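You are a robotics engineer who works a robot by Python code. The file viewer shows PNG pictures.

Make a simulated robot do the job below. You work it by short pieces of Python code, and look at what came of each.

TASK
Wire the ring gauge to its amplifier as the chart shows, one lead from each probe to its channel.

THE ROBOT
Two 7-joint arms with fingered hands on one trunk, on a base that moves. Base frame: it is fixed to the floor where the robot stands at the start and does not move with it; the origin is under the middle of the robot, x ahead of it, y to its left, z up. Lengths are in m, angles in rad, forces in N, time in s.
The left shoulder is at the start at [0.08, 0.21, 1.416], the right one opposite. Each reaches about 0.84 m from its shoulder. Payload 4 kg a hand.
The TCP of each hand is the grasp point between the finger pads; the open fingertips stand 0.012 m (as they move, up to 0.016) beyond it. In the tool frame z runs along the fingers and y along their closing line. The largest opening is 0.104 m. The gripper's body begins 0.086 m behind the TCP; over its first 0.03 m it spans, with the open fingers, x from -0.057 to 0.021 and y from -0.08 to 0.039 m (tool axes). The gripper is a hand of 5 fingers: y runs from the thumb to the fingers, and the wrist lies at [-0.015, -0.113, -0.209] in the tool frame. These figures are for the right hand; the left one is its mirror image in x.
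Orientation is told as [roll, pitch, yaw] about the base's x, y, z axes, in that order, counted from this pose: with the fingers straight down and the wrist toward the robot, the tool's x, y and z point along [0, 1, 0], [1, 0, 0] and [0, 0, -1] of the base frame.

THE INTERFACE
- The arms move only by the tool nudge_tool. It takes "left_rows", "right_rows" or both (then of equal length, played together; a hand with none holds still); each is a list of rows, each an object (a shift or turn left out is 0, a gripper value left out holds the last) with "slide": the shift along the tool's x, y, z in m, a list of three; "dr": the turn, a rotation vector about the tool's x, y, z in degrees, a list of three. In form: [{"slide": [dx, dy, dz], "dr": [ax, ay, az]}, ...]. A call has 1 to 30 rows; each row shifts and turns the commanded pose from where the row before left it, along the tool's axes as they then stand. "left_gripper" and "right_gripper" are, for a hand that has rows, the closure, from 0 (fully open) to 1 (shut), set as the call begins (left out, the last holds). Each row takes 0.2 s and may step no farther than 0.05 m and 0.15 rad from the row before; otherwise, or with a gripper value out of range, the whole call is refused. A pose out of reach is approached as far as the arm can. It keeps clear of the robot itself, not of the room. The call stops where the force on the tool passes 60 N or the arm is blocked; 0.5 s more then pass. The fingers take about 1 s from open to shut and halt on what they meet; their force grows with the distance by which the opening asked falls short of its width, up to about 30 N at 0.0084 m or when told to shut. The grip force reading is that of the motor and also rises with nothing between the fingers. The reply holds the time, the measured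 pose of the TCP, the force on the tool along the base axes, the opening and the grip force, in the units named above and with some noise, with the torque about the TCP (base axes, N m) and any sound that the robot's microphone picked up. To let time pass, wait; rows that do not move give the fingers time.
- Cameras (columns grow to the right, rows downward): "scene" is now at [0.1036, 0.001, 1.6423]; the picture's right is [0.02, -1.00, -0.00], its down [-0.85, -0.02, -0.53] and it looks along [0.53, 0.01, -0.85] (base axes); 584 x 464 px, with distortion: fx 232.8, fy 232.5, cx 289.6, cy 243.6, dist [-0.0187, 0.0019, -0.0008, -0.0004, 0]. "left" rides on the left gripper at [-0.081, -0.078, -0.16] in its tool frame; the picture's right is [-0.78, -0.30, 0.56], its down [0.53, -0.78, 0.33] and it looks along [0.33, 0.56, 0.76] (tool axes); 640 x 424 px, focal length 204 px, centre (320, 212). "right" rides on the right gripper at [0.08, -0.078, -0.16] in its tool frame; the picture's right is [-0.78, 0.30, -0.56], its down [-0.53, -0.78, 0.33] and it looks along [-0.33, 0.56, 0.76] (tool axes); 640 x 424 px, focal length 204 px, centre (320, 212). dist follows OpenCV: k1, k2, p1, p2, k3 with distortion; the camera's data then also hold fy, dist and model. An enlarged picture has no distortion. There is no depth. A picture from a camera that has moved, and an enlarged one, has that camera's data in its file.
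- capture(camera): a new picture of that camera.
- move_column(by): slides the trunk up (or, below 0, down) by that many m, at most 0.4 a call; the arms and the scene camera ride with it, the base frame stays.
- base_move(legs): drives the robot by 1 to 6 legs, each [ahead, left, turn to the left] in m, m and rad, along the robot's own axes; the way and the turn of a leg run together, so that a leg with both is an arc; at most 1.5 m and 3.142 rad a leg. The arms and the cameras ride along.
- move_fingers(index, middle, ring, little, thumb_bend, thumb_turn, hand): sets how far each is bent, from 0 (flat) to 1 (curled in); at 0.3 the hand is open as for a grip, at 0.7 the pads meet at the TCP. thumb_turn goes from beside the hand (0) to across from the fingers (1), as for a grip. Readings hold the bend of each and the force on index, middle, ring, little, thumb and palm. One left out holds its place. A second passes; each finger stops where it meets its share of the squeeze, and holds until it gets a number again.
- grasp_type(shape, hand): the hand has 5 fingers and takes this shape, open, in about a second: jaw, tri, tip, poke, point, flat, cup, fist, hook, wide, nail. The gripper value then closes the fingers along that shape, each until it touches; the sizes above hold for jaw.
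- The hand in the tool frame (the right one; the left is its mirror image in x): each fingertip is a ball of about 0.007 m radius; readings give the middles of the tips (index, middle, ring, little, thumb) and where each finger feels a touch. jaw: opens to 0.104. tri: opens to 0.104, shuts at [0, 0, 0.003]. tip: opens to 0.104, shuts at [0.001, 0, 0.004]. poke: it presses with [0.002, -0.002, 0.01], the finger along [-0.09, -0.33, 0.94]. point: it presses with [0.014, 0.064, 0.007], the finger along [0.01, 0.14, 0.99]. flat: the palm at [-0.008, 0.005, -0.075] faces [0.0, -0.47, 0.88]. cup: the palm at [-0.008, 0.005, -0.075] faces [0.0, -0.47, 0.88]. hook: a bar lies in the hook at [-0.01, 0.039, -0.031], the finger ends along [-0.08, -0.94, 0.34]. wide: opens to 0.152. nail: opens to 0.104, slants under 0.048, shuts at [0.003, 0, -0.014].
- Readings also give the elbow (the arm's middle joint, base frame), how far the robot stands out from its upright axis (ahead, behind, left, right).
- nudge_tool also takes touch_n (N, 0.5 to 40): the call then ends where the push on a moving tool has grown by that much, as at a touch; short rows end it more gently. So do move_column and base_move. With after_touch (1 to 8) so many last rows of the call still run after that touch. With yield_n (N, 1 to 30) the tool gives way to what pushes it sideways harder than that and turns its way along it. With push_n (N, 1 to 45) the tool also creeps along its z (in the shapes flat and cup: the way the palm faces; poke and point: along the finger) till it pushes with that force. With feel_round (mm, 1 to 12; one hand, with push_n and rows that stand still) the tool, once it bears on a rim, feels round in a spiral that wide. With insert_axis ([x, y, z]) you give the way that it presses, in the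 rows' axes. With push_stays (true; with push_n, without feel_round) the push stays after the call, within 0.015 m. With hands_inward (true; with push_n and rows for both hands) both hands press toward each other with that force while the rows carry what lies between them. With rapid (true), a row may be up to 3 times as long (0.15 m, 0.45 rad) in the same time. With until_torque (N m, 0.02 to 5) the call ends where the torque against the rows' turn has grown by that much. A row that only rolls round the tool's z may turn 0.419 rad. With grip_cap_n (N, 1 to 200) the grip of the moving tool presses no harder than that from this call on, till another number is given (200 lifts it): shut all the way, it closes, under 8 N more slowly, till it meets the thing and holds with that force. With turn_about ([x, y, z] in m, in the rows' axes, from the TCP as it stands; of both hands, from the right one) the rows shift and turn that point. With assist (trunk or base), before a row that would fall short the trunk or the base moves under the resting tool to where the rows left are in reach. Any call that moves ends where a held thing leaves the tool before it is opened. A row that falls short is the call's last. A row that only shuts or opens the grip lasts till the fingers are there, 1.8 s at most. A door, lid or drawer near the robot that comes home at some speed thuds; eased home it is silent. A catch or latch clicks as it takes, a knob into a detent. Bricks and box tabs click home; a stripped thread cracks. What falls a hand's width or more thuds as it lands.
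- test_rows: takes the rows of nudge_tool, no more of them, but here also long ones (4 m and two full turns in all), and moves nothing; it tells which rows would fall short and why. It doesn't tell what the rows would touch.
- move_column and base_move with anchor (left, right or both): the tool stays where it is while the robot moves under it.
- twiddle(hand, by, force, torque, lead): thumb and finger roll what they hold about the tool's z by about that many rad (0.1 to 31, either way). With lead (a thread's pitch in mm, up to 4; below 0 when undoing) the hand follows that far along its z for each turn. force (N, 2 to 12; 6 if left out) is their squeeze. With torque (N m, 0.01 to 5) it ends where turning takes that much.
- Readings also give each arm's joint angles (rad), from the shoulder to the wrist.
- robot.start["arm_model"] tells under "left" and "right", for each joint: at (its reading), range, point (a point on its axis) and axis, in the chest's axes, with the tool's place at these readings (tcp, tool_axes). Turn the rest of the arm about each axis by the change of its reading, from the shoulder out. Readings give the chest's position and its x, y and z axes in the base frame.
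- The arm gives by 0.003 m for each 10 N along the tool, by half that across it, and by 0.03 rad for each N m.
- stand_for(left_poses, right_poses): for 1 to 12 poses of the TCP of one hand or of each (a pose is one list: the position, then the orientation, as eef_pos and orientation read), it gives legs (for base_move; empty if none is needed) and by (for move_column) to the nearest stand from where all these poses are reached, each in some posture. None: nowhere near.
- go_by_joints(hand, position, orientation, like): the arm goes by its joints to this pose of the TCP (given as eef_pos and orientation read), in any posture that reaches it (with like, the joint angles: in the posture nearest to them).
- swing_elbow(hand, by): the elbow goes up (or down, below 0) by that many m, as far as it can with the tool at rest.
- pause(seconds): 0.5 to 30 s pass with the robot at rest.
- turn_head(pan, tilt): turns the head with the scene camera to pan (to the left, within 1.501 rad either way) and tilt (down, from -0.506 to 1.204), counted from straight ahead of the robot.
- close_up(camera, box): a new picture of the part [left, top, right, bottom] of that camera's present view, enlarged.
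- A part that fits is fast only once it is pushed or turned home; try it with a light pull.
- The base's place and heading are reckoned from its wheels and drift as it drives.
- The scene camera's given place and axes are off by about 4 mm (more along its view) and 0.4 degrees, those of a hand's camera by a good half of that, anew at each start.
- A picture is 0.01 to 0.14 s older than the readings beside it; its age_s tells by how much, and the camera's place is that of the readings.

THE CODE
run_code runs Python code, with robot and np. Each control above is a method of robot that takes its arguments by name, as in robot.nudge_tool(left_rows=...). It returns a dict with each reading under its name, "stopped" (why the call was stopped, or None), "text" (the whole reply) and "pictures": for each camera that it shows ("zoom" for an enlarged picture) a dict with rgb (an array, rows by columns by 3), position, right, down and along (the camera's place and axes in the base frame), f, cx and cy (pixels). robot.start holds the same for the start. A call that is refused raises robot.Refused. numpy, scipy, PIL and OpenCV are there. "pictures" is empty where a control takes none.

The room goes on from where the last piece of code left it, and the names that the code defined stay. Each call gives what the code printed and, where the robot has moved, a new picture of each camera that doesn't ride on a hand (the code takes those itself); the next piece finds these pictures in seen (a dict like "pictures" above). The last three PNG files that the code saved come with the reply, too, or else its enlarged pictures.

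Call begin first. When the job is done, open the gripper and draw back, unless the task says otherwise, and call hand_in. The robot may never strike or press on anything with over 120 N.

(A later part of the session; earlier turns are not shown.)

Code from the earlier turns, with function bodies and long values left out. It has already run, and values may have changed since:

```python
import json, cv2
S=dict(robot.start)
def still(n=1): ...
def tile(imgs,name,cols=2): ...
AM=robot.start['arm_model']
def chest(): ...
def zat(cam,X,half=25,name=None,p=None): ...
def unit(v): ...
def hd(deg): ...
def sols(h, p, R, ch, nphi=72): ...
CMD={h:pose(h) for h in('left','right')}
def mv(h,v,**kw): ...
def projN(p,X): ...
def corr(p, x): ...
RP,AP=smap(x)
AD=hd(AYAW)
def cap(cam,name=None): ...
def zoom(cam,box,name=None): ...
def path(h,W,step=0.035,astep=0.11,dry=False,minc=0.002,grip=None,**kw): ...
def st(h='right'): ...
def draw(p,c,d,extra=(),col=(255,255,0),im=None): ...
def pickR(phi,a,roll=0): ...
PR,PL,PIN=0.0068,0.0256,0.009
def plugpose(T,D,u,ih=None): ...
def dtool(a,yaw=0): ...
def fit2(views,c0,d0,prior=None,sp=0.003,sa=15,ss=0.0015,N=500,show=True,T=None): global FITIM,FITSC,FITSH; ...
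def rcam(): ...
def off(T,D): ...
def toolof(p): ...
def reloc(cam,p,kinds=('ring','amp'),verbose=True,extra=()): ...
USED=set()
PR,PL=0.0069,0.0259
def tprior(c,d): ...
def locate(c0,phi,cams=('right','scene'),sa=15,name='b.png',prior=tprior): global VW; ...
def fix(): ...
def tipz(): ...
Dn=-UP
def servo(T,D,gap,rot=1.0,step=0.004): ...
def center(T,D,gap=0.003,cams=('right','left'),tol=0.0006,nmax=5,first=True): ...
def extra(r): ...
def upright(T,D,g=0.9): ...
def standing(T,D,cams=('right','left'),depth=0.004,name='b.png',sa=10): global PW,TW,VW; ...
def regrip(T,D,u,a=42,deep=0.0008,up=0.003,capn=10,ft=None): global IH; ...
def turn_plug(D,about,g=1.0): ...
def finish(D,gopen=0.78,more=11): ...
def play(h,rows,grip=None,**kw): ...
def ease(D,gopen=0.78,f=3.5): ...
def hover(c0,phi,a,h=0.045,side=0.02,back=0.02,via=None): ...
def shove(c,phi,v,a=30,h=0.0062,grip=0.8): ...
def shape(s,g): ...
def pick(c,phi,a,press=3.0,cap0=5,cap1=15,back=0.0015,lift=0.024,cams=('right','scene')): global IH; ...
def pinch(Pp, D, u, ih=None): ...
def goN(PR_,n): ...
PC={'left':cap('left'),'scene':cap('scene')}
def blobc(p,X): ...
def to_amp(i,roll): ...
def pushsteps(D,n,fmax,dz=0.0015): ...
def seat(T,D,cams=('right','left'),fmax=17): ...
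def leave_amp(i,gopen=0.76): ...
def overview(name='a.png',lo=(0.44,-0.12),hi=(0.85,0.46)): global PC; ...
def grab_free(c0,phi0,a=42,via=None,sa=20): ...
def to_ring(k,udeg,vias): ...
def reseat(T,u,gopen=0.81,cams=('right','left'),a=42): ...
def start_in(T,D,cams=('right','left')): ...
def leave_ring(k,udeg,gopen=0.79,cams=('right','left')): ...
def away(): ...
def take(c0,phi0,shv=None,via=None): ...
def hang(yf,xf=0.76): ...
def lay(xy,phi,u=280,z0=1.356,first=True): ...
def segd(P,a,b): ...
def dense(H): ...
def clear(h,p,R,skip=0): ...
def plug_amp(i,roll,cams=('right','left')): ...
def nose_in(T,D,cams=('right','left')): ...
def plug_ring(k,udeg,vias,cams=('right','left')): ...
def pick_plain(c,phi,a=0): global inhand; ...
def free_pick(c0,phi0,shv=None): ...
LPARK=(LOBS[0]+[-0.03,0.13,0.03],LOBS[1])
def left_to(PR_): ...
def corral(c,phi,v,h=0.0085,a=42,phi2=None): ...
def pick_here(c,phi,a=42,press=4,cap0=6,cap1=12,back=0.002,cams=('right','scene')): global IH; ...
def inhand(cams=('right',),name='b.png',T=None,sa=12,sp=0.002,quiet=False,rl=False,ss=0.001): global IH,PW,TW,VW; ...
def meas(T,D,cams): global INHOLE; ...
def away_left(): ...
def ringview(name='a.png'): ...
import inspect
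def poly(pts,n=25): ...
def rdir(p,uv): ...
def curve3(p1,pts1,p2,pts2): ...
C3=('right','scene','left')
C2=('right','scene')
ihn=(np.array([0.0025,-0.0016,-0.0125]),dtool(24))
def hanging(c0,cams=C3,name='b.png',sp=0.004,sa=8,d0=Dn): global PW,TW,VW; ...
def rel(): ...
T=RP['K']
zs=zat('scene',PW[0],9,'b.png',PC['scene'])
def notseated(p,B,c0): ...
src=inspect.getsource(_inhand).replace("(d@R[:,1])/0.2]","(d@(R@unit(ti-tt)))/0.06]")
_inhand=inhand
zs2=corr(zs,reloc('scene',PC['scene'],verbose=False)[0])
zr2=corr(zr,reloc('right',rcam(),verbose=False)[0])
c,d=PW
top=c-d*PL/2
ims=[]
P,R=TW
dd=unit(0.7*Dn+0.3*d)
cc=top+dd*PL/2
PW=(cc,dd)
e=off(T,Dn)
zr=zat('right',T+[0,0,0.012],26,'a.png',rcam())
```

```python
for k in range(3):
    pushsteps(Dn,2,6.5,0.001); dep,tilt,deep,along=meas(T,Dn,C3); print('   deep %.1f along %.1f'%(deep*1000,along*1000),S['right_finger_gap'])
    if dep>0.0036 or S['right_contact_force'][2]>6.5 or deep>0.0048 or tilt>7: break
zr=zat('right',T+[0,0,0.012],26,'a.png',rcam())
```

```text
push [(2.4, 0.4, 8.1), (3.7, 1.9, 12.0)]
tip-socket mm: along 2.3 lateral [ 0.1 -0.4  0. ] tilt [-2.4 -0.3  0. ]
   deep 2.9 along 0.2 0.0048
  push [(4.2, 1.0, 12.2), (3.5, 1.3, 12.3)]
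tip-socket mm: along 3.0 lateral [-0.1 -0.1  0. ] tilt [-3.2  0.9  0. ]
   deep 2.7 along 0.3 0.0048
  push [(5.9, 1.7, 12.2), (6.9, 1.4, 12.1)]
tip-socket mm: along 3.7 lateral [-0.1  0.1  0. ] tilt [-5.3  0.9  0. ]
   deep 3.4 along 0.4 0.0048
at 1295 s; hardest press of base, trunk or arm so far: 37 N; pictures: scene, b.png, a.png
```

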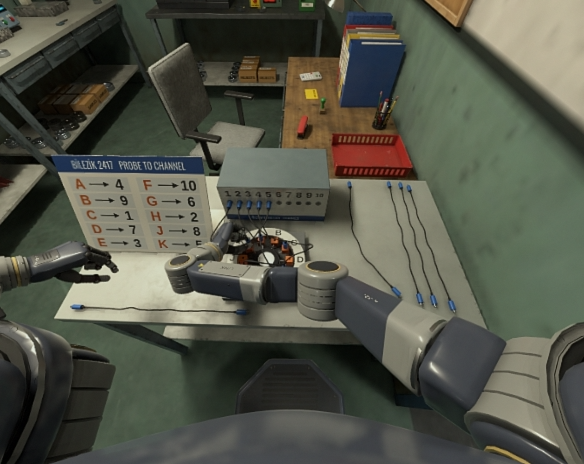

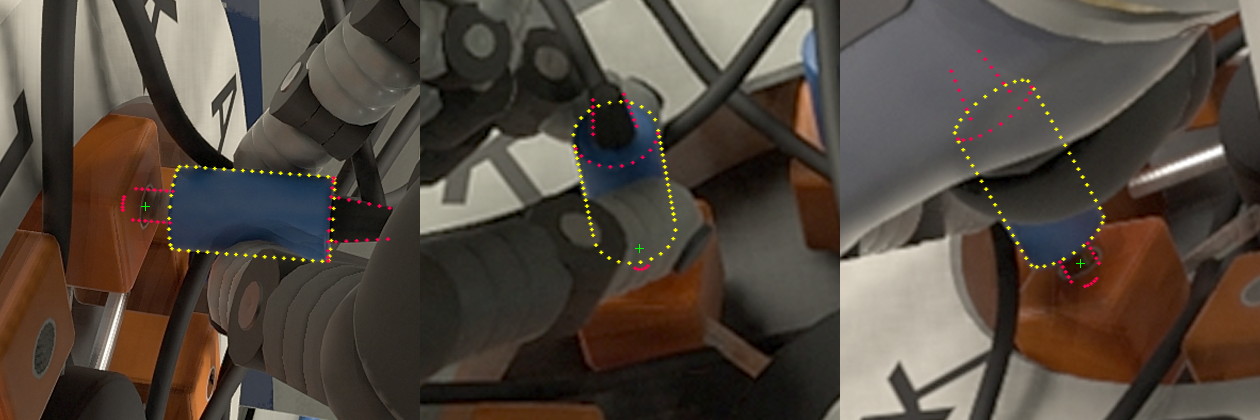

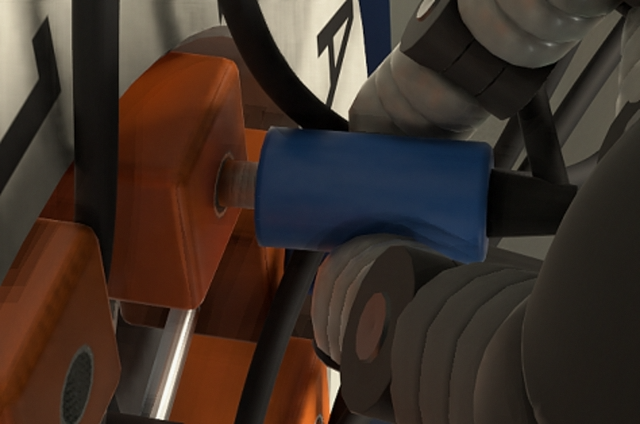

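```python
play('right',still(1),grip=1.0,grip_cap_n=15)
ok=seat(T,Dn,C3); print(ok); zr=zat('right',T+[0,0,0.012],26,'a.png',rcam()); st()
```

```text
tip-socket mm: along 4.1 lateral [-0.  0.  0.] tilt [-6.9 -0.4  0. ]
   deep 2.5 along 0.9
  turn [1.8, -0.4, 4.8] {}
  push [(6.8, 2.3, 16.6), (9.3, 2.2, 16.4), (11.2, 2.0, 16.2)]
tip-socket mm: along 5.2 lateral [0.1 0.1 0. ] tilt [-1.  -1.4  0. ]
   deep 1.9 along 1.1
  push [(7.7, 3.2, 16.1), (7.7, 2.1, 16.3), {'heard': 'snap'}]
  push [(8.7, 2.8, 16.2), (12.4, 1.9, 14.9)]
tip-socket mm: along 9.3 lateral [-0.1 -0.5  0. ] tilt [-2.1 -0.7  0. ]
   deep 4.0 along 0.1
home
True
right p=[0.6804 0.3325 0.9112] o=[-0.901 -0.23   0.325] F=[-0.5, -1.8, 12.4] M=[0.0, -0.01, -0.01] gap=0.0048 gf=15.1 ff=[14.9, 0.0, 0.1, 0.0, 16.3, 0.0] t=1302.1 
   q [-0.798, 0.939, -1.148, 0.581, -0.291, -1.625, 0.984] elbow [0.4474, 0.1445, 1.1059]
at 1302 s; hardest press of base, trunk or arm so far: 37 N; pictures: scene, b.png, a.png
```

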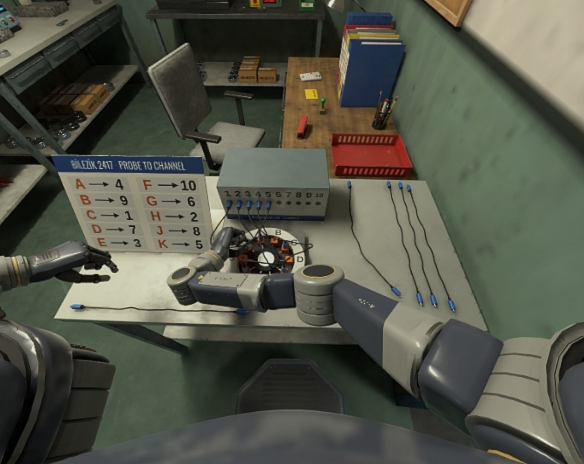

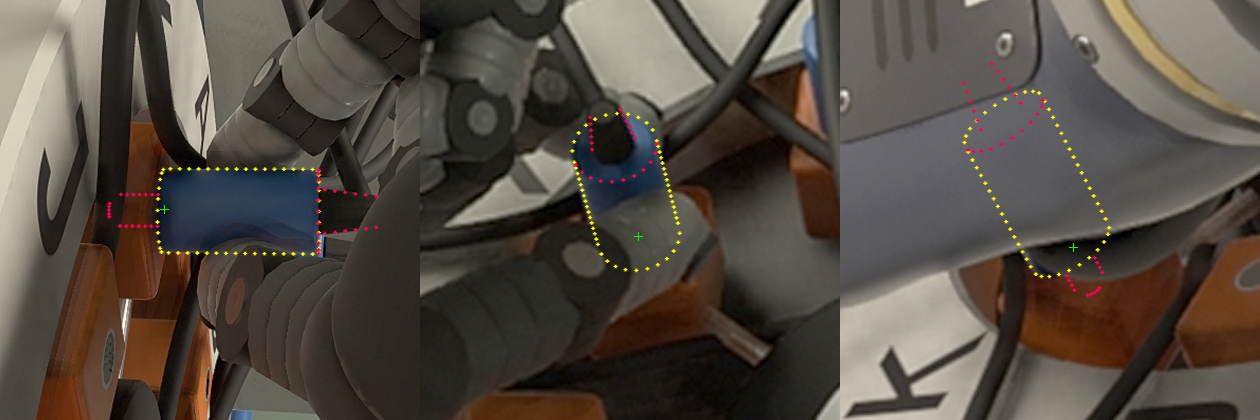

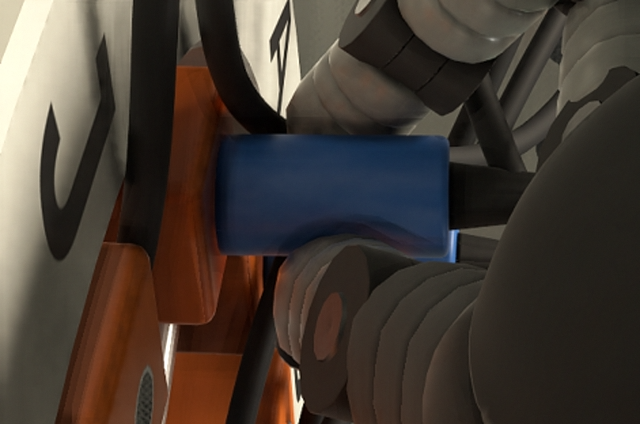

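```python
leave_ring('K',118,cams=C2); st()
```

```text
ease [12.4, 11.5, 7.1, 5.4, 3.9, 0.4] open F [-1.0, 0.4, 0.5] {}
[(71.4, 0.0), (71.3, 0.1), (71.3, 0.6)]
tip-socket mm: along 8.8 lateral [-0.1 -0.2  0. ] tilt [0.5 0.5 0. ]
[-0.2, 1.0, -0.9]
right p=[0.6457 0.3975 0.9581] o=[-0.896 -0.222  0.325] F=[-0.2, 1.0, -0.9] M=[0.02, -0.02, 0.03] gap=0.0234 gf=0.1 ff=[0.2, 0.0, 0.0, 0.0, 0.1, 0.0] t=1310.0 
   q [-1.033, 1.096, -1.066, 0.37, -0.227, -1.655, 0.949] elbow [0.4197, 0.2079, 1.1442]
at 1310 s; hardest press of base, trunk or arm so far: 37 N; pictures: scene, c.png, a.png
```

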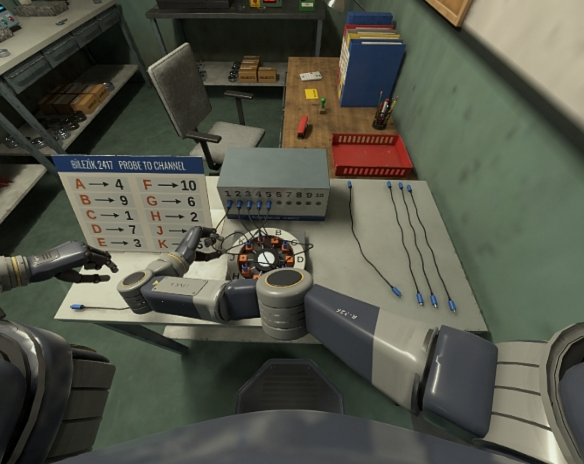

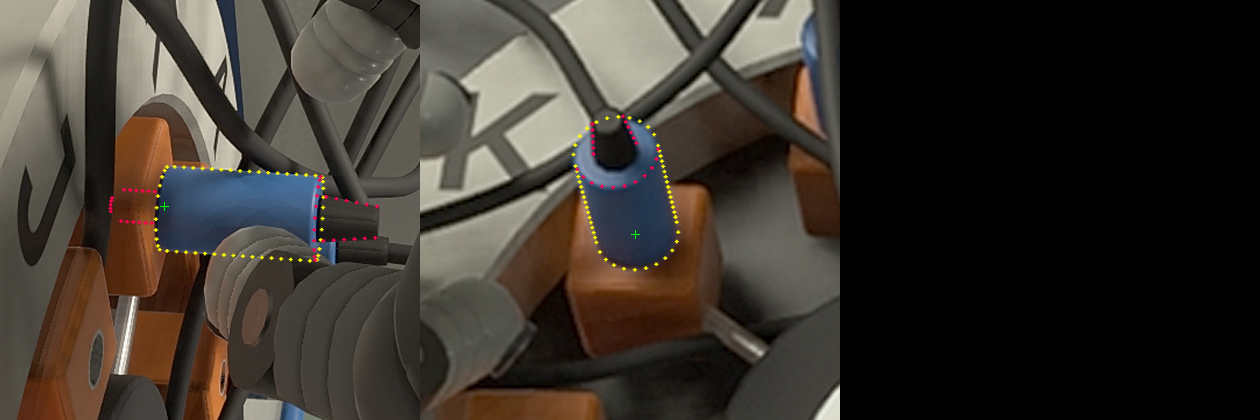

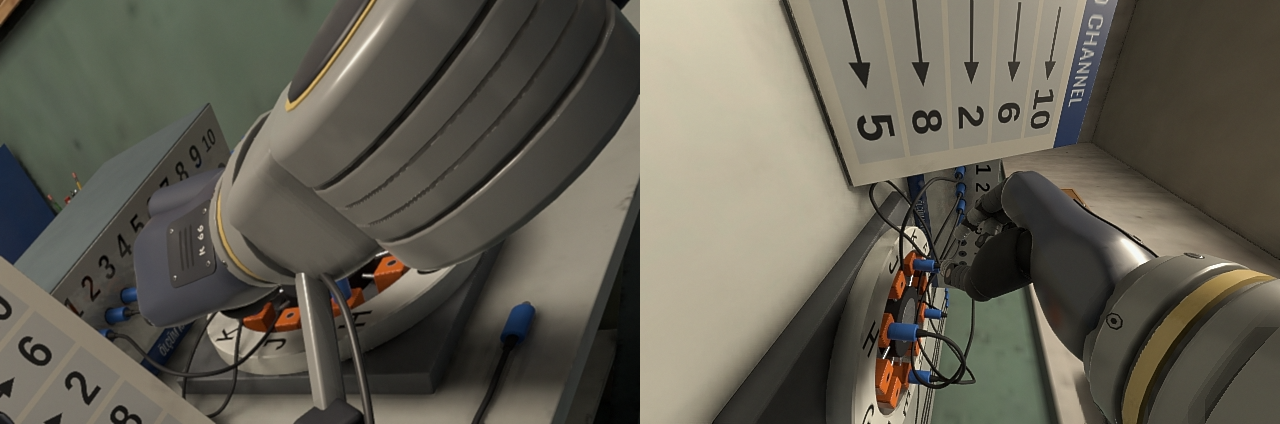

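```python
away_left(); PC['scene']=cap('scene'); a,b=ringview(); st(); print(overview('b.png',lo=(0.44,-0.3)))
```

```text
right p=[ 0.5586 -0.0042  1.0487] o=[-0.006 -0.006  1.1  ] F=[-0.1, -0.3, 0.1] M=[-0.03, -0.01, -0.03] gap=0.0234 gf=0.1 ff=[0.0, 0.0, 0.0, 0.0, 0.0, 0.0] t=1318.3 
   q [1.41, 1.096, -1.417, 2.07, 1.529, -1.347, -0.527] elbow [0.2901, -0.2752, 1.1517]
[([0.737, 0.3, 0.858], 114), ([0.712, 0.34, 0.858], 198), ([0.713, 0.219, 0.858], 154), ([0.622, 0.342, 0.858], 144), ([0.619, 0.221, 0.858], 180), ([0.545, -0.114, 0.858], 390), ([0.484, 0.339, 0.858], 353)]
at 1318 s; hardest press of base, trunk or arm so far: 37 N; pictures: scene, a.png, b.png
```

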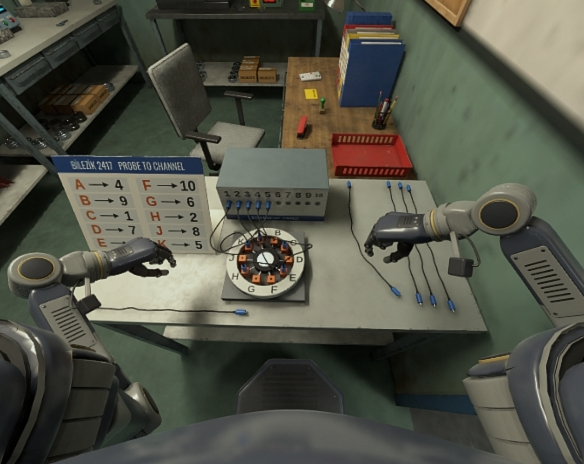

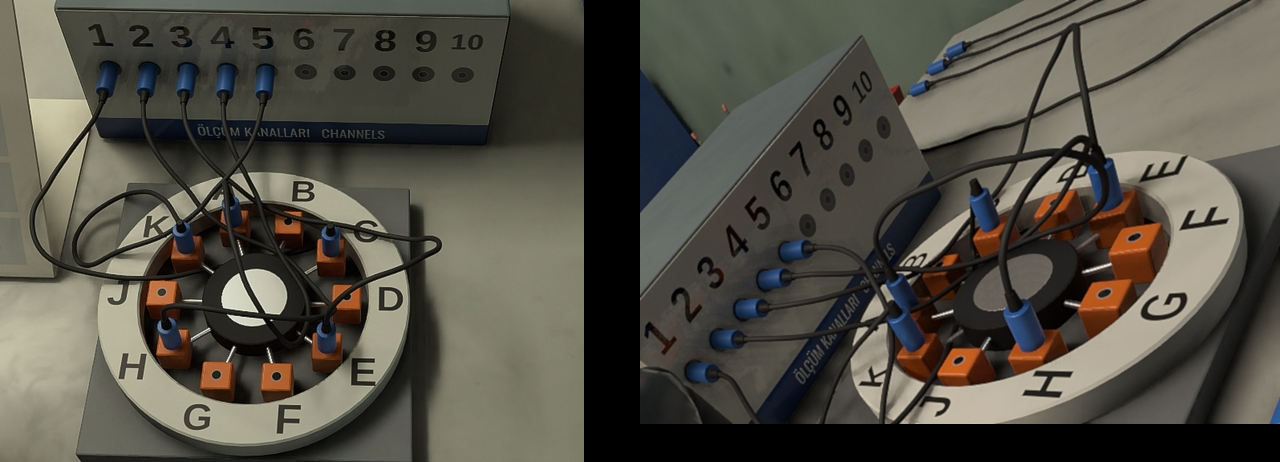

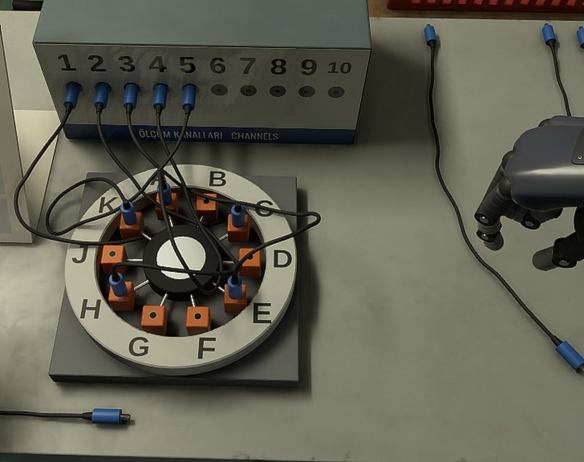

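```python
ok=take([0.546,-0.114,0.858],215,via=[([0.56,-0.08,0.98],[0,0,1.4])]); print(ok); st()
```

```text
plug [ 0.5468 -0.1122  0.8579] phi 214.4 dz 0.007 [(104.7, 0.0), (104.7, 0.0), (104.7, 0.0)] [[-1.6, -1.2]]
STOPPED: stopped in row 9 (right hand): the force on the tool changed by as much as was asked; the commanded pose now lies on the row's line, as far along as the tool got
down [-0.6, -1.1, 4.0] [0.7, 0.1, 0.0, 0.0, 3.1, 0.0] [6.4, 8.1]
shut [-0.8, 0.6, 2.3] [3.6, 0.0, 0.0, 0.0, 1.5, 0.1] 0.0106
held [6.7, 0.0, 0.0, 0.1, 6.5, 0.0] 0.0078
in tool [  5.1  -1.8 -11.8] a,yaw [25.4 -1.9] [(64.4, 0.0), (62.6, 2.2), (62.5, 2.2)] shift [[-0.2, -1.4]]
True
right p=[ 0.545  -0.1119  0.8663] o=[0.459 0.002 2.172] F=[-0.1, 0.4, 0.1] M=[-0.01, 0.0, 0.01] gap=0.0078 gf=6.2 ff=[6.7, 0.0, 0.0, 0.1, 6.5, 0.0] t=1333.8 
   q [0.869, 1.072, -1.695, 0.99, 1.655, -1.836, -1.82] elbow [0.4249, -0.2261, 1.1468]
at 1334 s; hardest press of base, trunk or arm so far: 37 N; pictures: scene, a.png, b.png
```

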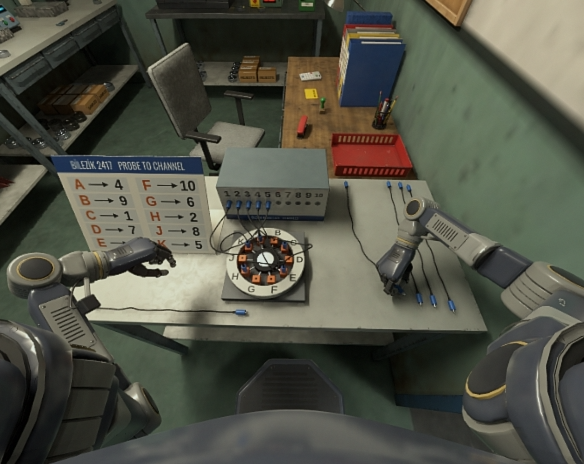

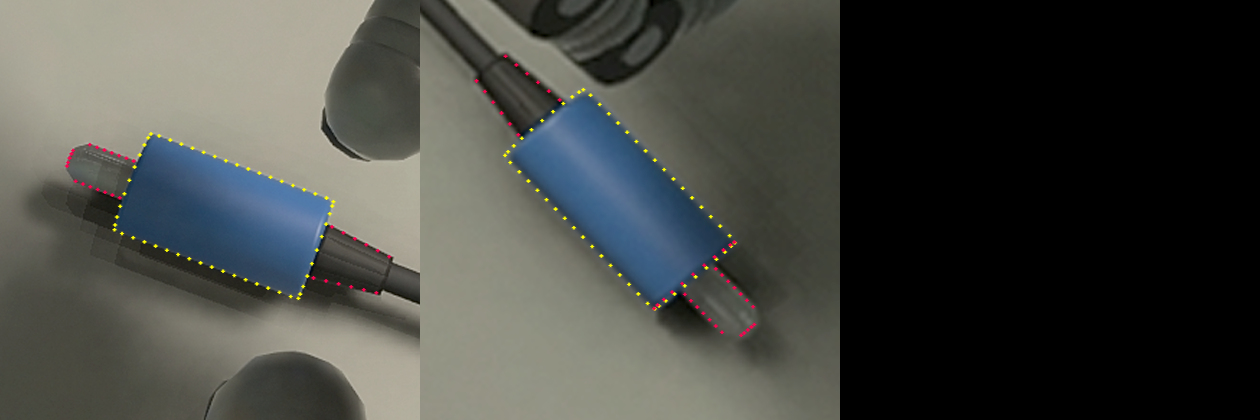

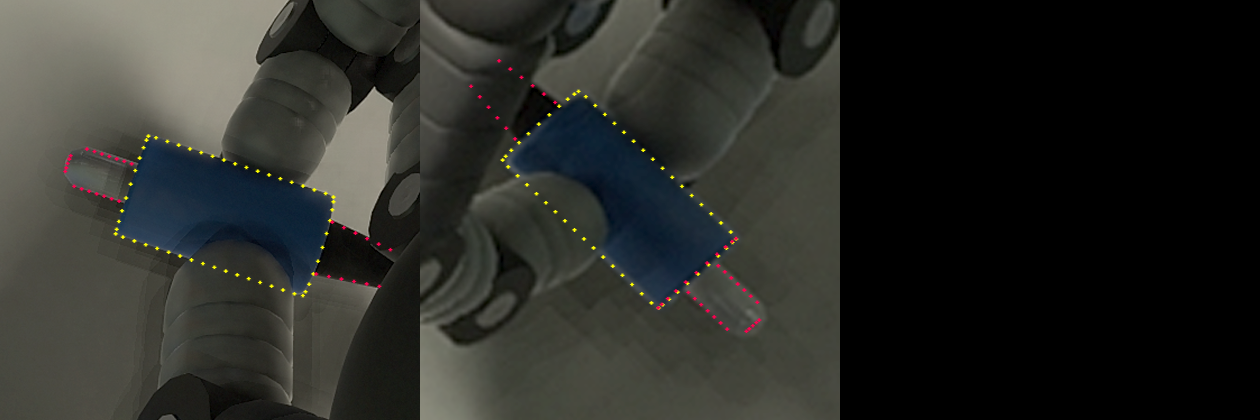

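```python
hang(-0.04,0.75); print(S['right_finger_gap'],S['right_contact_force']); z=zoom('scene',[260,20,500,330],'c.png')
lay((0.53,0.09),185,first=False); o=overview('a.png'); print(o)
X=[x for x,A in o if x[1]<0.16 and x[1]>0.0]; print(X)
if X: c,phi=locate(np.array(X[0]),180,cams=('scene',),sa=30)
```

```text
0.0069 [0.0, 0.1, -0.5]
[([0.738, 0.3, 0.858], 123), ([0.712, 0.34, 0.858], 186), ([0.713, 0.219, 0.858], 140), ([0.622, 0.341, 0.858], 128), ([0.619, 0.221, 0.858], 179), ([0.539, 0.09, 0.858], 348), ([0.484, 0.339, 0.858], 356)]
[[0.539, 0.09, 0.858]]
plug [0.5382 0.0895 0.8578] phi 180.5 dz -0.005 [(49.1, 0.0), (49.1, 0.0), (49.1, 0.1)] []
at 1368 s; hardest press of base, trunk or arm so far: 37 N; pictures: scene, c.png, a.png, b.png
```

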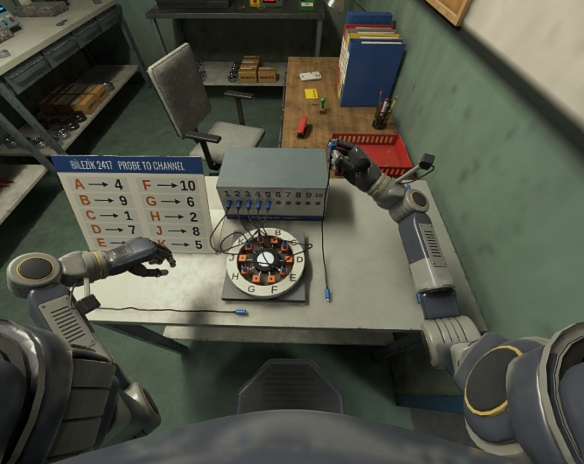

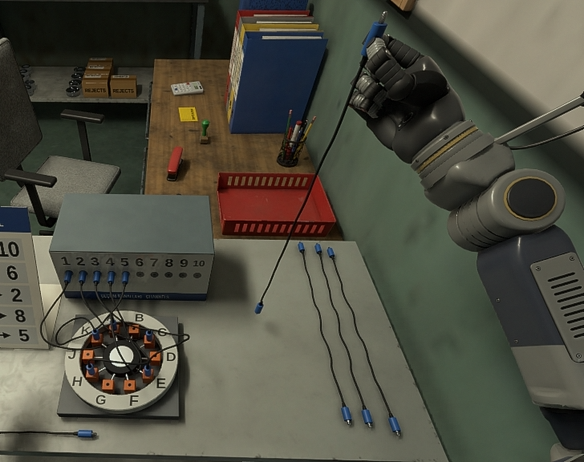

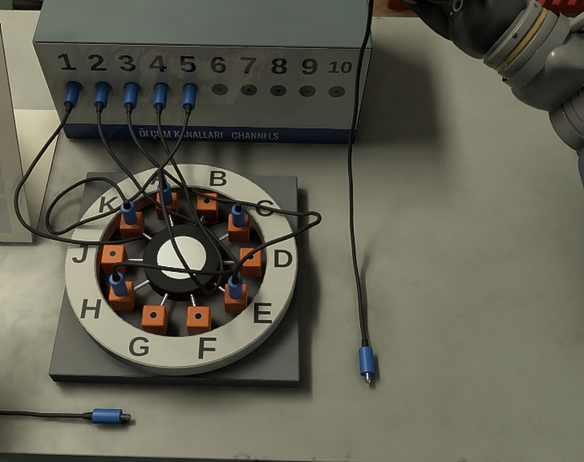

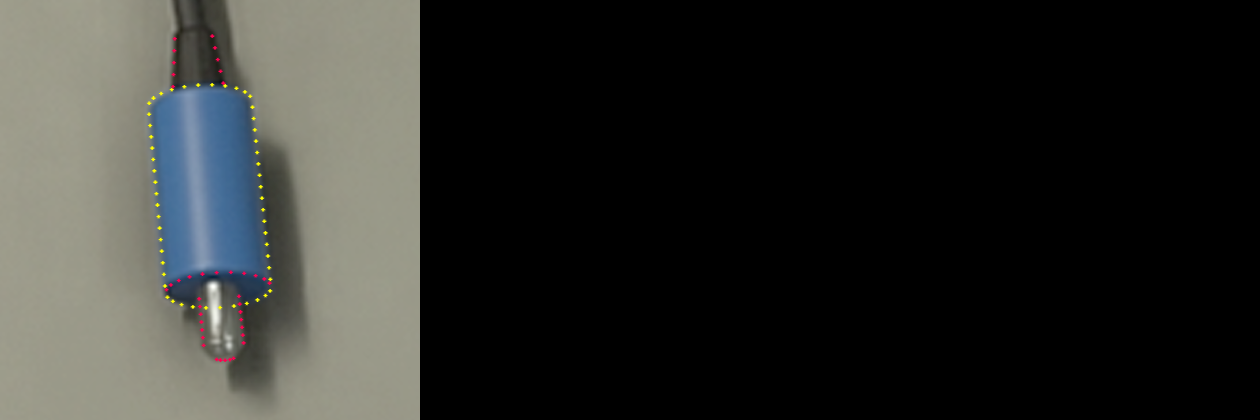

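```python
PC['left']=cap('left'); ok=plug_amp(6,50); print(ok); st()
```

```text
right p=[0.7661 0.2459 0.9322] o=[ 0.401  0.87  -1.648] F=[0.1, -0.4, 0.7] M=[0.03, 0.01, 0.04] gap=0.0072 gf=6.9 ff=[6.1, 0.0, 0.1, 0.1, 5.8, 0.0] t=1375.1 
   q [0.122, 0.871, -1.093, 1.244, 0.592, -1.367, 2.82] elbow [0.4896, -0.0558, 1.0884]
in tool [  4.9  -1.9 -10.7] a,yaw [23.  -2.2] [(64.6, 0.0), (64.6, 0.0), (64.5, 0.0)] shift [[0.2, 0.1]]
tip-socket mm: along -30.0 lateral [-0.  -2.1 -2.9] tilt [-0.  -1.6  1.8]
clear at home {'amp': 0.007, 'plugs': 0.013}
tip-socket mm: along -5.8 lateral [ 0.   0.1 -0.3] tilt [0.  0.  0.1]
[-3.0, -0.6, -1.3]
tip-socket mm: along 1.3 lateral [-0.  -0.4 -0.3] tilt [-0.  -0.9  0.3]
   deep -3.1 along 2.3
not in the hole
False
right p=[0.7978 0.2472 0.9364] o=[ 0.352  0.875 -1.652] F=[-3.0, -0.6, -1.3] M=[0.04, -0.04, -0.03] gap=0.006 gf=18.0 ff=[12.7, 0.0, 0.0, 0.0, 12.2, 0.1] t=1378.9 
   q [0.063, 0.96, -1.042, 1.066, 0.693, -1.326, 2.7] elbow [0.5076, -0.0446, 1.1084]
at 1379 s; hardest press of base, trunk or arm so far: 37 N; pictures: scene, b.png
```

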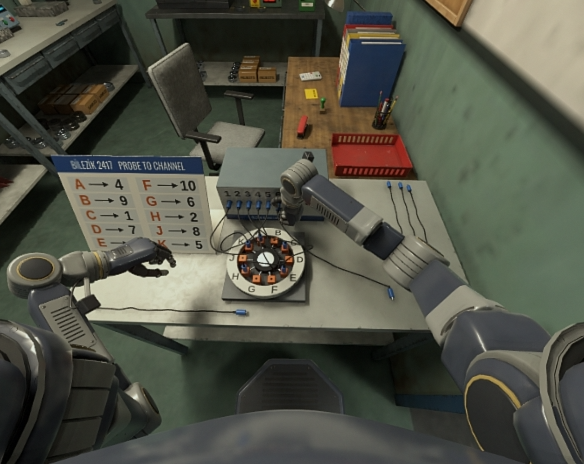

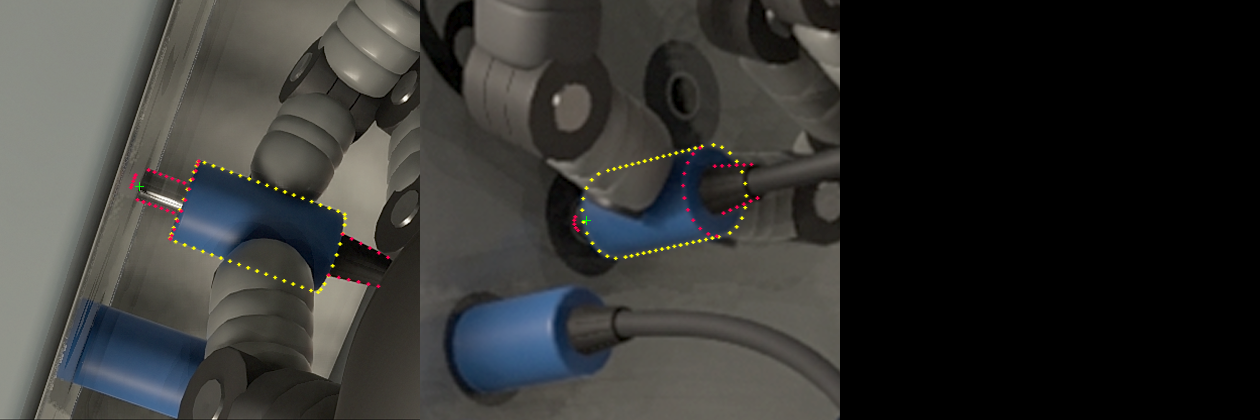

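```python
T=AP[6]; pushsteps(AD,2,7,0.0012); print(meas(T,AD,('right','left')))
if (PW[0]+PW[1]*(PL/2+PIN)-T)@AD>0.0018: ok=seat(T,AD); print(ok); st()
```

```text
push [(3.2, 1.3, 17.1), (5.1, 1.2, 17.2)]
tip-socket mm: along 3.1 lateral [-0.  -0.1 -0.2] tilt [-0.  -0.6 -0.9]
(np.float64(0.0030644140001598835), np.float64(1.1184144098222828), np.float64(-0.0016269715269922377), np.float64(0.0023914317232755543))
tip-socket mm: along 3.1 lateral [-0.  -0.  -0.2] tilt [-0.  -0.6 -0.8]
   deep -1.7 along 2.4
  push [(5.8, 1.2, 17.0), (6.9, 0.6, 18.2), (8.7, 1.3, 18.7)]
tip-socket mm: along 4.7 lateral [ 0.   0.1 -0.1] tilt [-0.  -1.9  1. ]
   deep -1.6 along 1.9
  push [(11.0, 0.6, 18.1), (7.7, 1.1, 18.2), {'heard': 'snap'}]
  push [(10.1, 0.7, 19.1), (13.9, 1.6, 19.4)]
tip-socket mm: along 8.9 lateral [ 0.   0.4 -0.1] tilt [-0.  -0.3 -0.2]
   deep -2.0 along 1.5
home
True
right p=[0.8063 0.2471 0.9376] o=[ 0.348  0.873 -1.653] F=[-13.9, -0.9, 1.1] M=[0.05, -0.07, -0.07] gap=0.0058 gf=18.0 ff=[19.4, 0.1, 0.0, 0.1, 17.7, 0.0] t=1385.4 
   q [0.04, 0.981, -1.025, 1.004, 0.712, -1.309, 2.667] elbow [0.5107, -0.0363, 1.1139]
at 1385 s; hardest press of base, trunk or arm so far: 37 N; pictures: scene, b.png
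```

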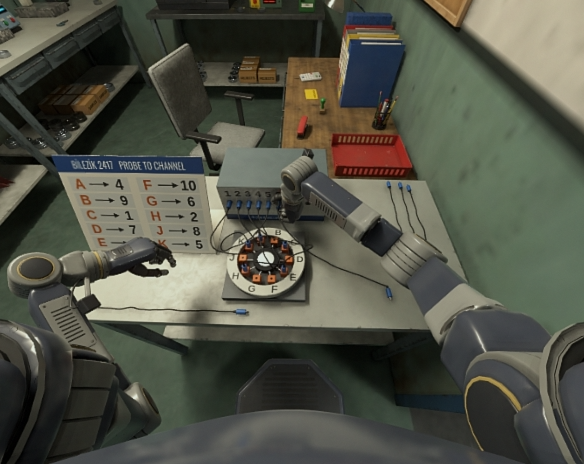

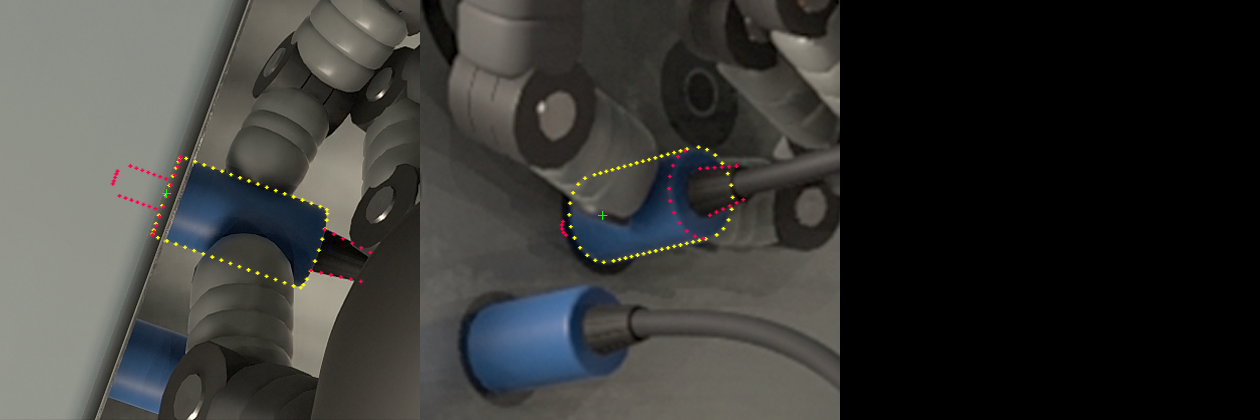

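```python
def leave_amp(i,gopen=0.76,shp='tip'):
    ease(AD,gopen); P,R=CMD['right']; USED.add(i)
    path('right',[(P-R[:,2]*0.025-AD*0.005,R),(P-R[:,2]*0.05-AD*0.012+[0,0,0.04],R)],step=0.01,minc=-0.02)
    standing(AP[i],AD,depth=0.009,name='c.png')
    z=zat('right',(AP[i]+AP[i-2])/2-AD*0.008,40,'b.png',rcam())
    P,R=CMD['right']
    path('right',[(P+[-0.035,-0.02,0.05],R),([0.67,0.14,1.08],pickR(40,30,15)),([0.62,0.06,1.03],[0,0,0.5])],step=0.035)
    if shp=='tip': shape('tip',0.79)
    fix()
leave_amp(6,shp='nail'); o=overview('a.png',lo=(0.44,-0.3)); print(o)
```

```text
ease [13.9, 10.3, 5.6, 4.9, 2.8] open F [0.2, -0.8, 1.1] {}
[(77.4, 0.0), (77.3, 0.1), (77.3, 0.1)]
tip-socket mm: along 7.8 lateral [0.  0.9 0.7] tilt [-0.  -0.6  0.1]
[([0.738, 0.3, 0.858], 103), ([0.712, 0.34, 0.858], 175), ([0.713, 0.219, 0.858], 143), ([0.622, 0.342, 0.858], 146), ([0.62, 0.221, 0.858], 182), ([0.541, -0.092, 0.858], 361), ([0.483, 0.34, 0.858], 356)]
at 1398 s; hardest press of base, trunk or arm so far: 37 N; pictures: scene, c.png, b.png, a.png
```

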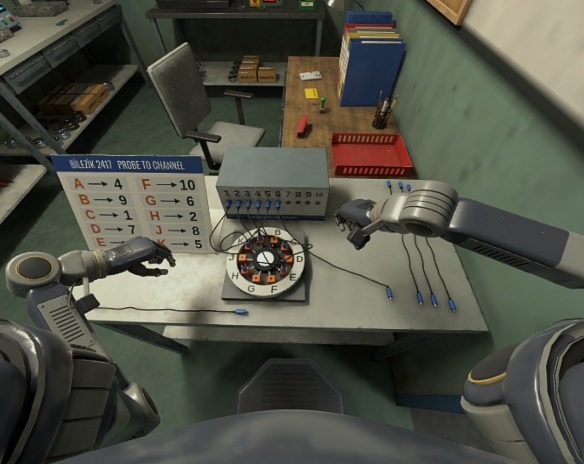

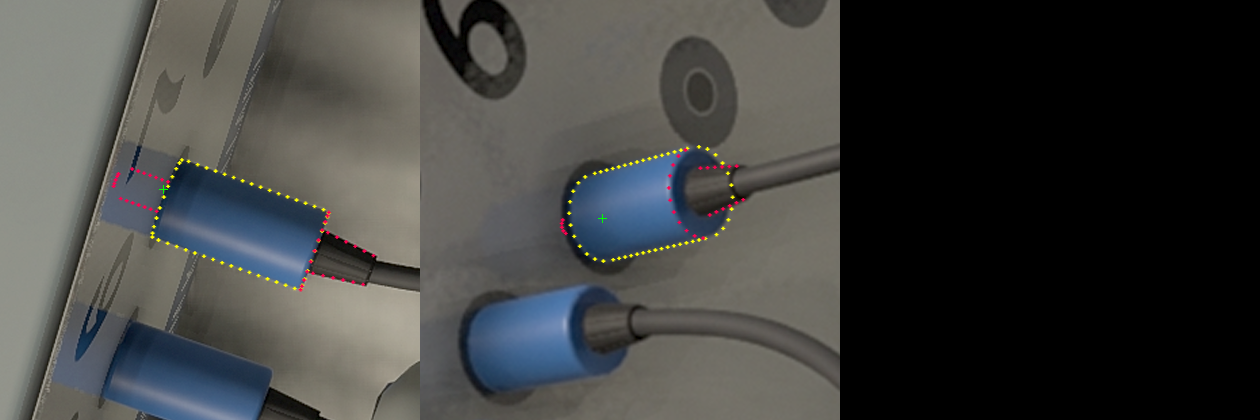

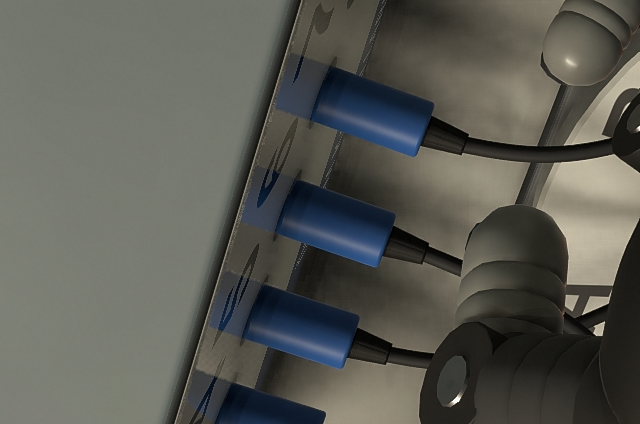

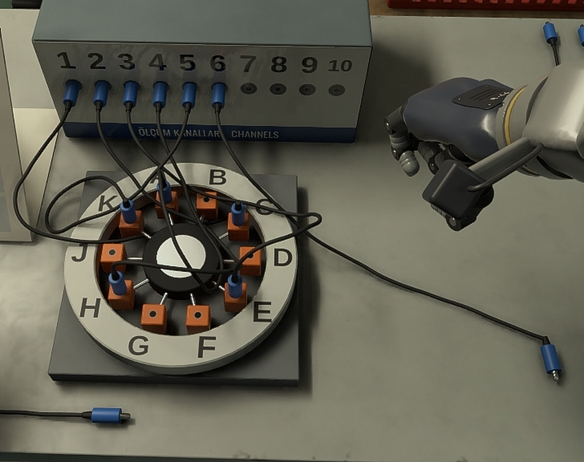

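```python
ch=chest() if not callable(chest) else None
for u_ in (170,185,200,215,230):
    p,R=plugpose(RP['G']+0.009*Dn,Dn,hd(u_),ihn)
    ss=sols('right',p,R,None); 
    print(u_,{k:round(v,3) for k,v in clear('right',p,R).items() if v<0.035},'wrist',(p+R@[-0.015,-0.113,-0.209]).round(2),[(q.round(2).tolist(),pts[3].round(2).tolist()) for q,pts in ss[:2]])
print(AM['right']['range'])
```

```text
170 {'ring': 0.008, 'plugs': 0.013} wrist [0.38 0.22 1.01] [([0.12, -0.21, -1.04, 1.65, -1.06, -0.49, -0.36], [0.19, -0.02, 1.0]), ([0.45, 0.43, -1.99, 1.65, -0.85, -1.02, 0.17], [0.38, -0.08, 1.02])]
185 {'table': 0.032, 'ring': 0.008, 'plugs': 0.02} wrist [0.41 0.17 1.01] [([-0.21, -0.22, -0.57, 1.72, -0.08, -0.29, -1.34], [0.19, -0.04, 1.0]), ([0.65, 0.58, -2.15, 1.72, -0.79, -0.71, 0.15], [0.39, -0.13, 1.04])]
200 {'table': 0.021, 'ring': 0.008, 'plugs': 0.025} wrist [0.45 0.13 1.01] [([-0.49, -0.18, -0.16, 1.72, 0.86, -0.49, -2.27], [0.2, -0.05, 0.99]), ([0.83, 0.62, -2.16, 1.71, -0.57, -0.29, -0.15], [0.38, -0.16, 1.05])]
215 {'table': 0.021, 'ring': 0.008, 'plugs': 0.017} wrist [0.49 0.11 1.01] [([0.01, -0.1, -0.44, 1.65, 1.12, -0.91, -2.63], [0.22, -0.02, 0.99]), ([0.73, 0.83, -2.12, 1.65, -0.28, 0.01, -0.31], [0.43, -0.17, 1.09])]
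230 {'table': 0.021, 'ring': 0.008, 'plugs': 0.01} wrist [0.54 0.09 1.01] [([0.43, 0.08, -0.84, 1.52, 1.27, -1.18, -2.74], [0.27, -0.03, 0.99]), ([0.88, 0.28, -1.51, 1.52, 1.47, -0.97, -2.69], [0.3, -0.08, 1.0])]
[[-1.8675, 1.8675], [-1.15192, 2.16421], [-2.56563, 2.56563], [0.03491, 2.56563], [-2.86234, 2.86234], [-2.00713, 2.00713], [-3.00197, 3.00197]]
at 1398 s; hardest press of base, trunk or arm so far: 37 N; pictures: none, as the robot has not moved
```

```python
ok=take([0.541,-0.092,0.858],185,via=[([0.57,-0.04,0.98],[0,0,1.2])]); print(ok); rel(); st()
```

```text
plug [ 0.5416 -0.0921  0.8578] phi 182.2 dz 0.016 [(99.5, 0.0), (99.5, 0.0), (99.5, 0.0)] [[-0.0, -1.2]]
STOPPED: stopped in row 8 (right hand): the force on the tool changed by as much as was asked; the commanded pose now lies on the row's line, as far along as the tool got
down [-0.4, 1.3, 3.3] [1.7, 0.1, 0.0, 0.1, 1.7, 0.0] [5.9, 8.0]
shut [0.4, 0.7, 3.4] [4.1, 0.1, 0.0, 0.0, 3.1, 0.1] 0.0103
held [6.8, 0.0, 0.0, 0.1, 6.6, 0.0] 0.0071
in tool [  2.6  -1.7 -12.9] a,yaw [24.6 -3.4] [(68.9, 0.0), (68.9, 0.0), (68.9, 0.0)] shift [[-0.8, -1.9]]
True
deep -1.2 along 0.8 side 0.4 a,yaw [24.6 -3.4]
right p=[ 0.5398 -0.0919  0.8678] o=[0.452 0.005 1.611] F=[0.7, 0.7, -0.2] M=[-0.02, -0.03, 0.02] gap=0.0071 gf=6.9 ff=[6.8, 0.0, 0.0, 0.1, 6.6, 0.0] t=1413.6 
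   q [1.079, 1.164, -1.89, 1.124, 2.004, -1.503, -1.475] elbow [0.3846, -0.263, 1.1757]
at 1414 s; hardest press of base, trunk or arm so far: 37 N; pictures: scene, a.png, b.png
```

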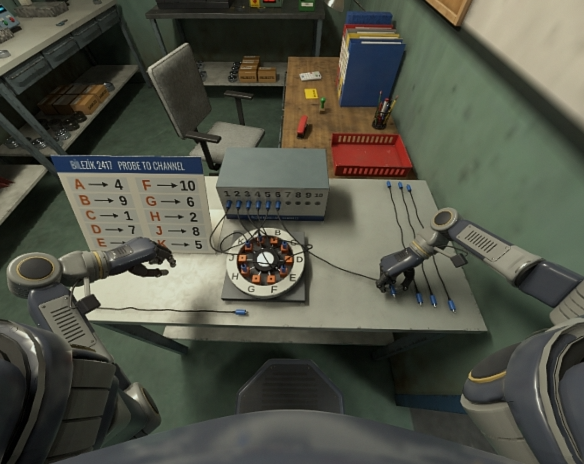

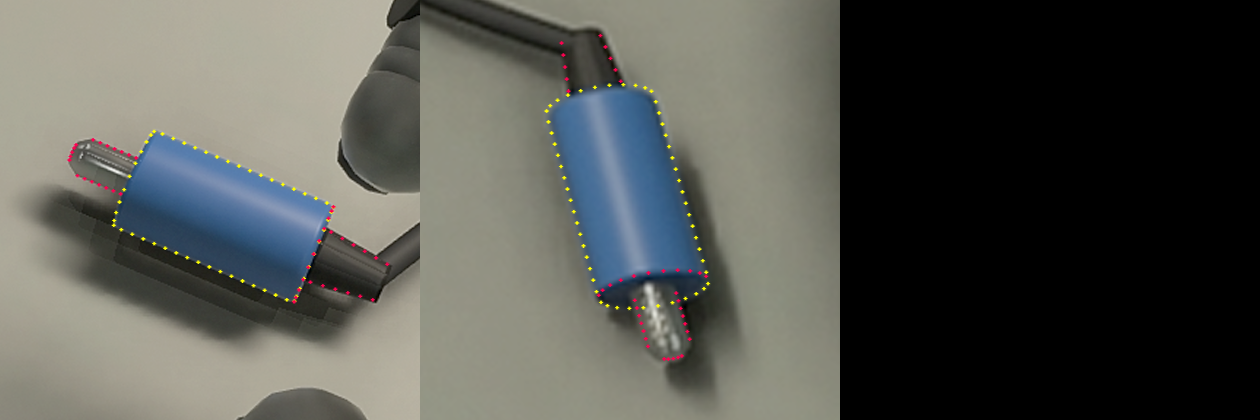

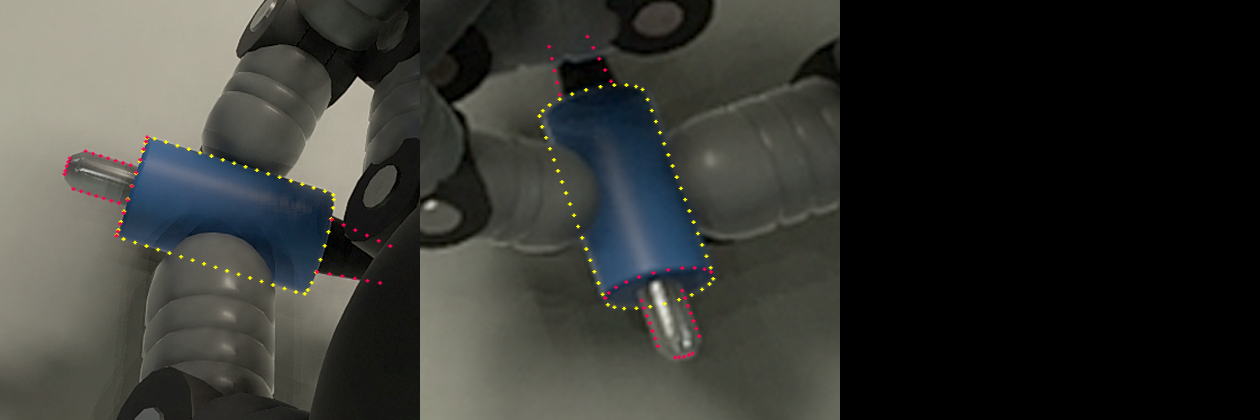

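```python
left_to(LPARK); P,R=CMD['right']
W=[(P+[0.0,0,0.035],R),([0.615,-0.115,0.94],R),plugpose([0.68,-0.07,1.03],[-0.7,0,-0.7],[-0.7,0,0.7]),plugpose([0.715,0.11,1.14],Dn,hd(185)),plugpose([0.72,0.30,1.23],Dn,hd(175)),plugpose([0.67,0.47,1.16],Dn,hd(180)),plugpose([0.61,0.50,1.03],Dn,hd(185))]
if path('right',W,dry=True):
    path('right',W[:4],step=0.02,astep=0.08); st(); a=zoom('scene',[205,150,400,305],'a.png')
    path('right',W[4:],step=0.02,astep=0.08); fix(); st(); PC['left']=cap('left'); b=zat('left',[0.66,0.33,0.95],70,'b.png',PC['left']); c_=cap('right','c.png')
```

```text
every row is in reach {'table': 0.023, 'chart': 0.11, 'wall': 0.112, 'ring': 0.132, 'cab': 0.148, 'chart2': 0.093, 'chart3': 0.089, 'amp': 0.145, 'plugs': 0.164}
right p=[0.7259 0.1128 1.1607] o=[-1.143 -0.061  1.662] F=[0.1, 0.1, -0.1] M=[-0.01, 0.01, -0.02] gap=0.007 gf=6.6 ff=[6.7, 0.0, 0.0, 0.0, 6.6, 0.1] t=1422.2 
   q [1.059, 1.276, -1.515, 2.018, 1.061, -0.487, -0.983] elbow [0.3906, -0.2724, 1.1988]
right p=[0.6214 0.5034 1.0508] o=[-1.14  -0.063  1.66 ] F=[-0.2, -0.6, -0.8] M=[0.03, 0.0, 0.01] gap=0.0071 gf=6.8 ff=[6.6, 0.1, 0.0, 0.1, 6.5, 0.1] t=1428.9 
   q [-0.4, 1.056, -1.466, 1.367, -0.169, -0.97, 0.122] elbow [0.5159, 0.073, 1.1382]
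at 1429 s; hardest press of base, trunk or arm so far: 37 N; pictures: scene, a.png, b.png, c.png
```

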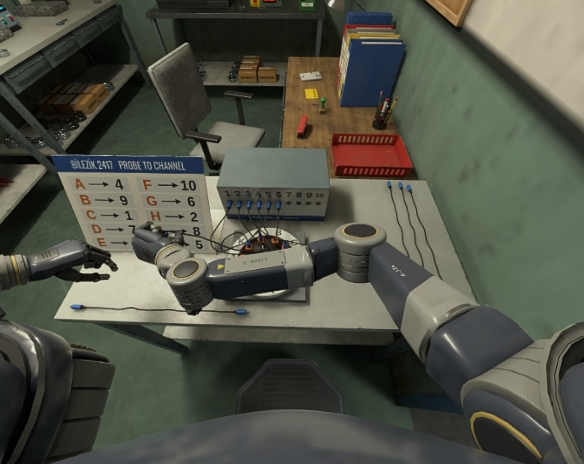

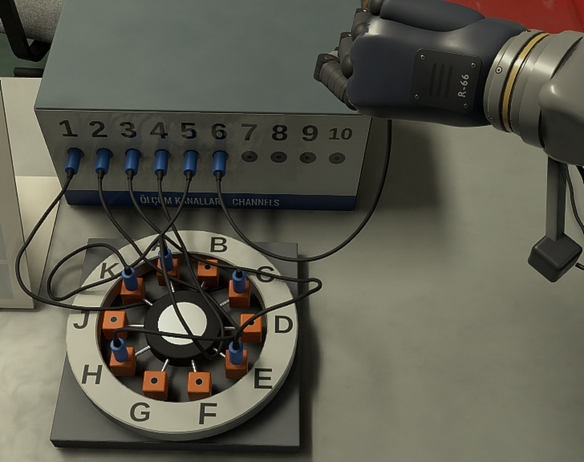

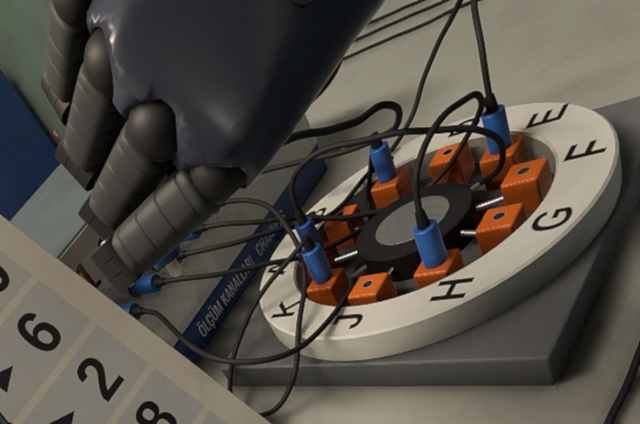

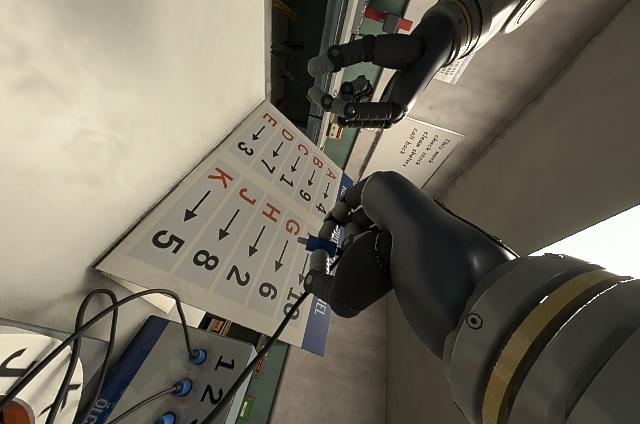

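```python
a=zoom('scene',[150,185,340,275],'a.png'); b=zat('left',[0.70,0.24,0.95],28,'b.png',PC['left']); print(S['right_contact_force'])
```

```text
[-0.2, -0.6, -0.8]
at 1429 s; hardest press of base, trunk or arm so far: 37 N; pictures: a.png, b.png
```

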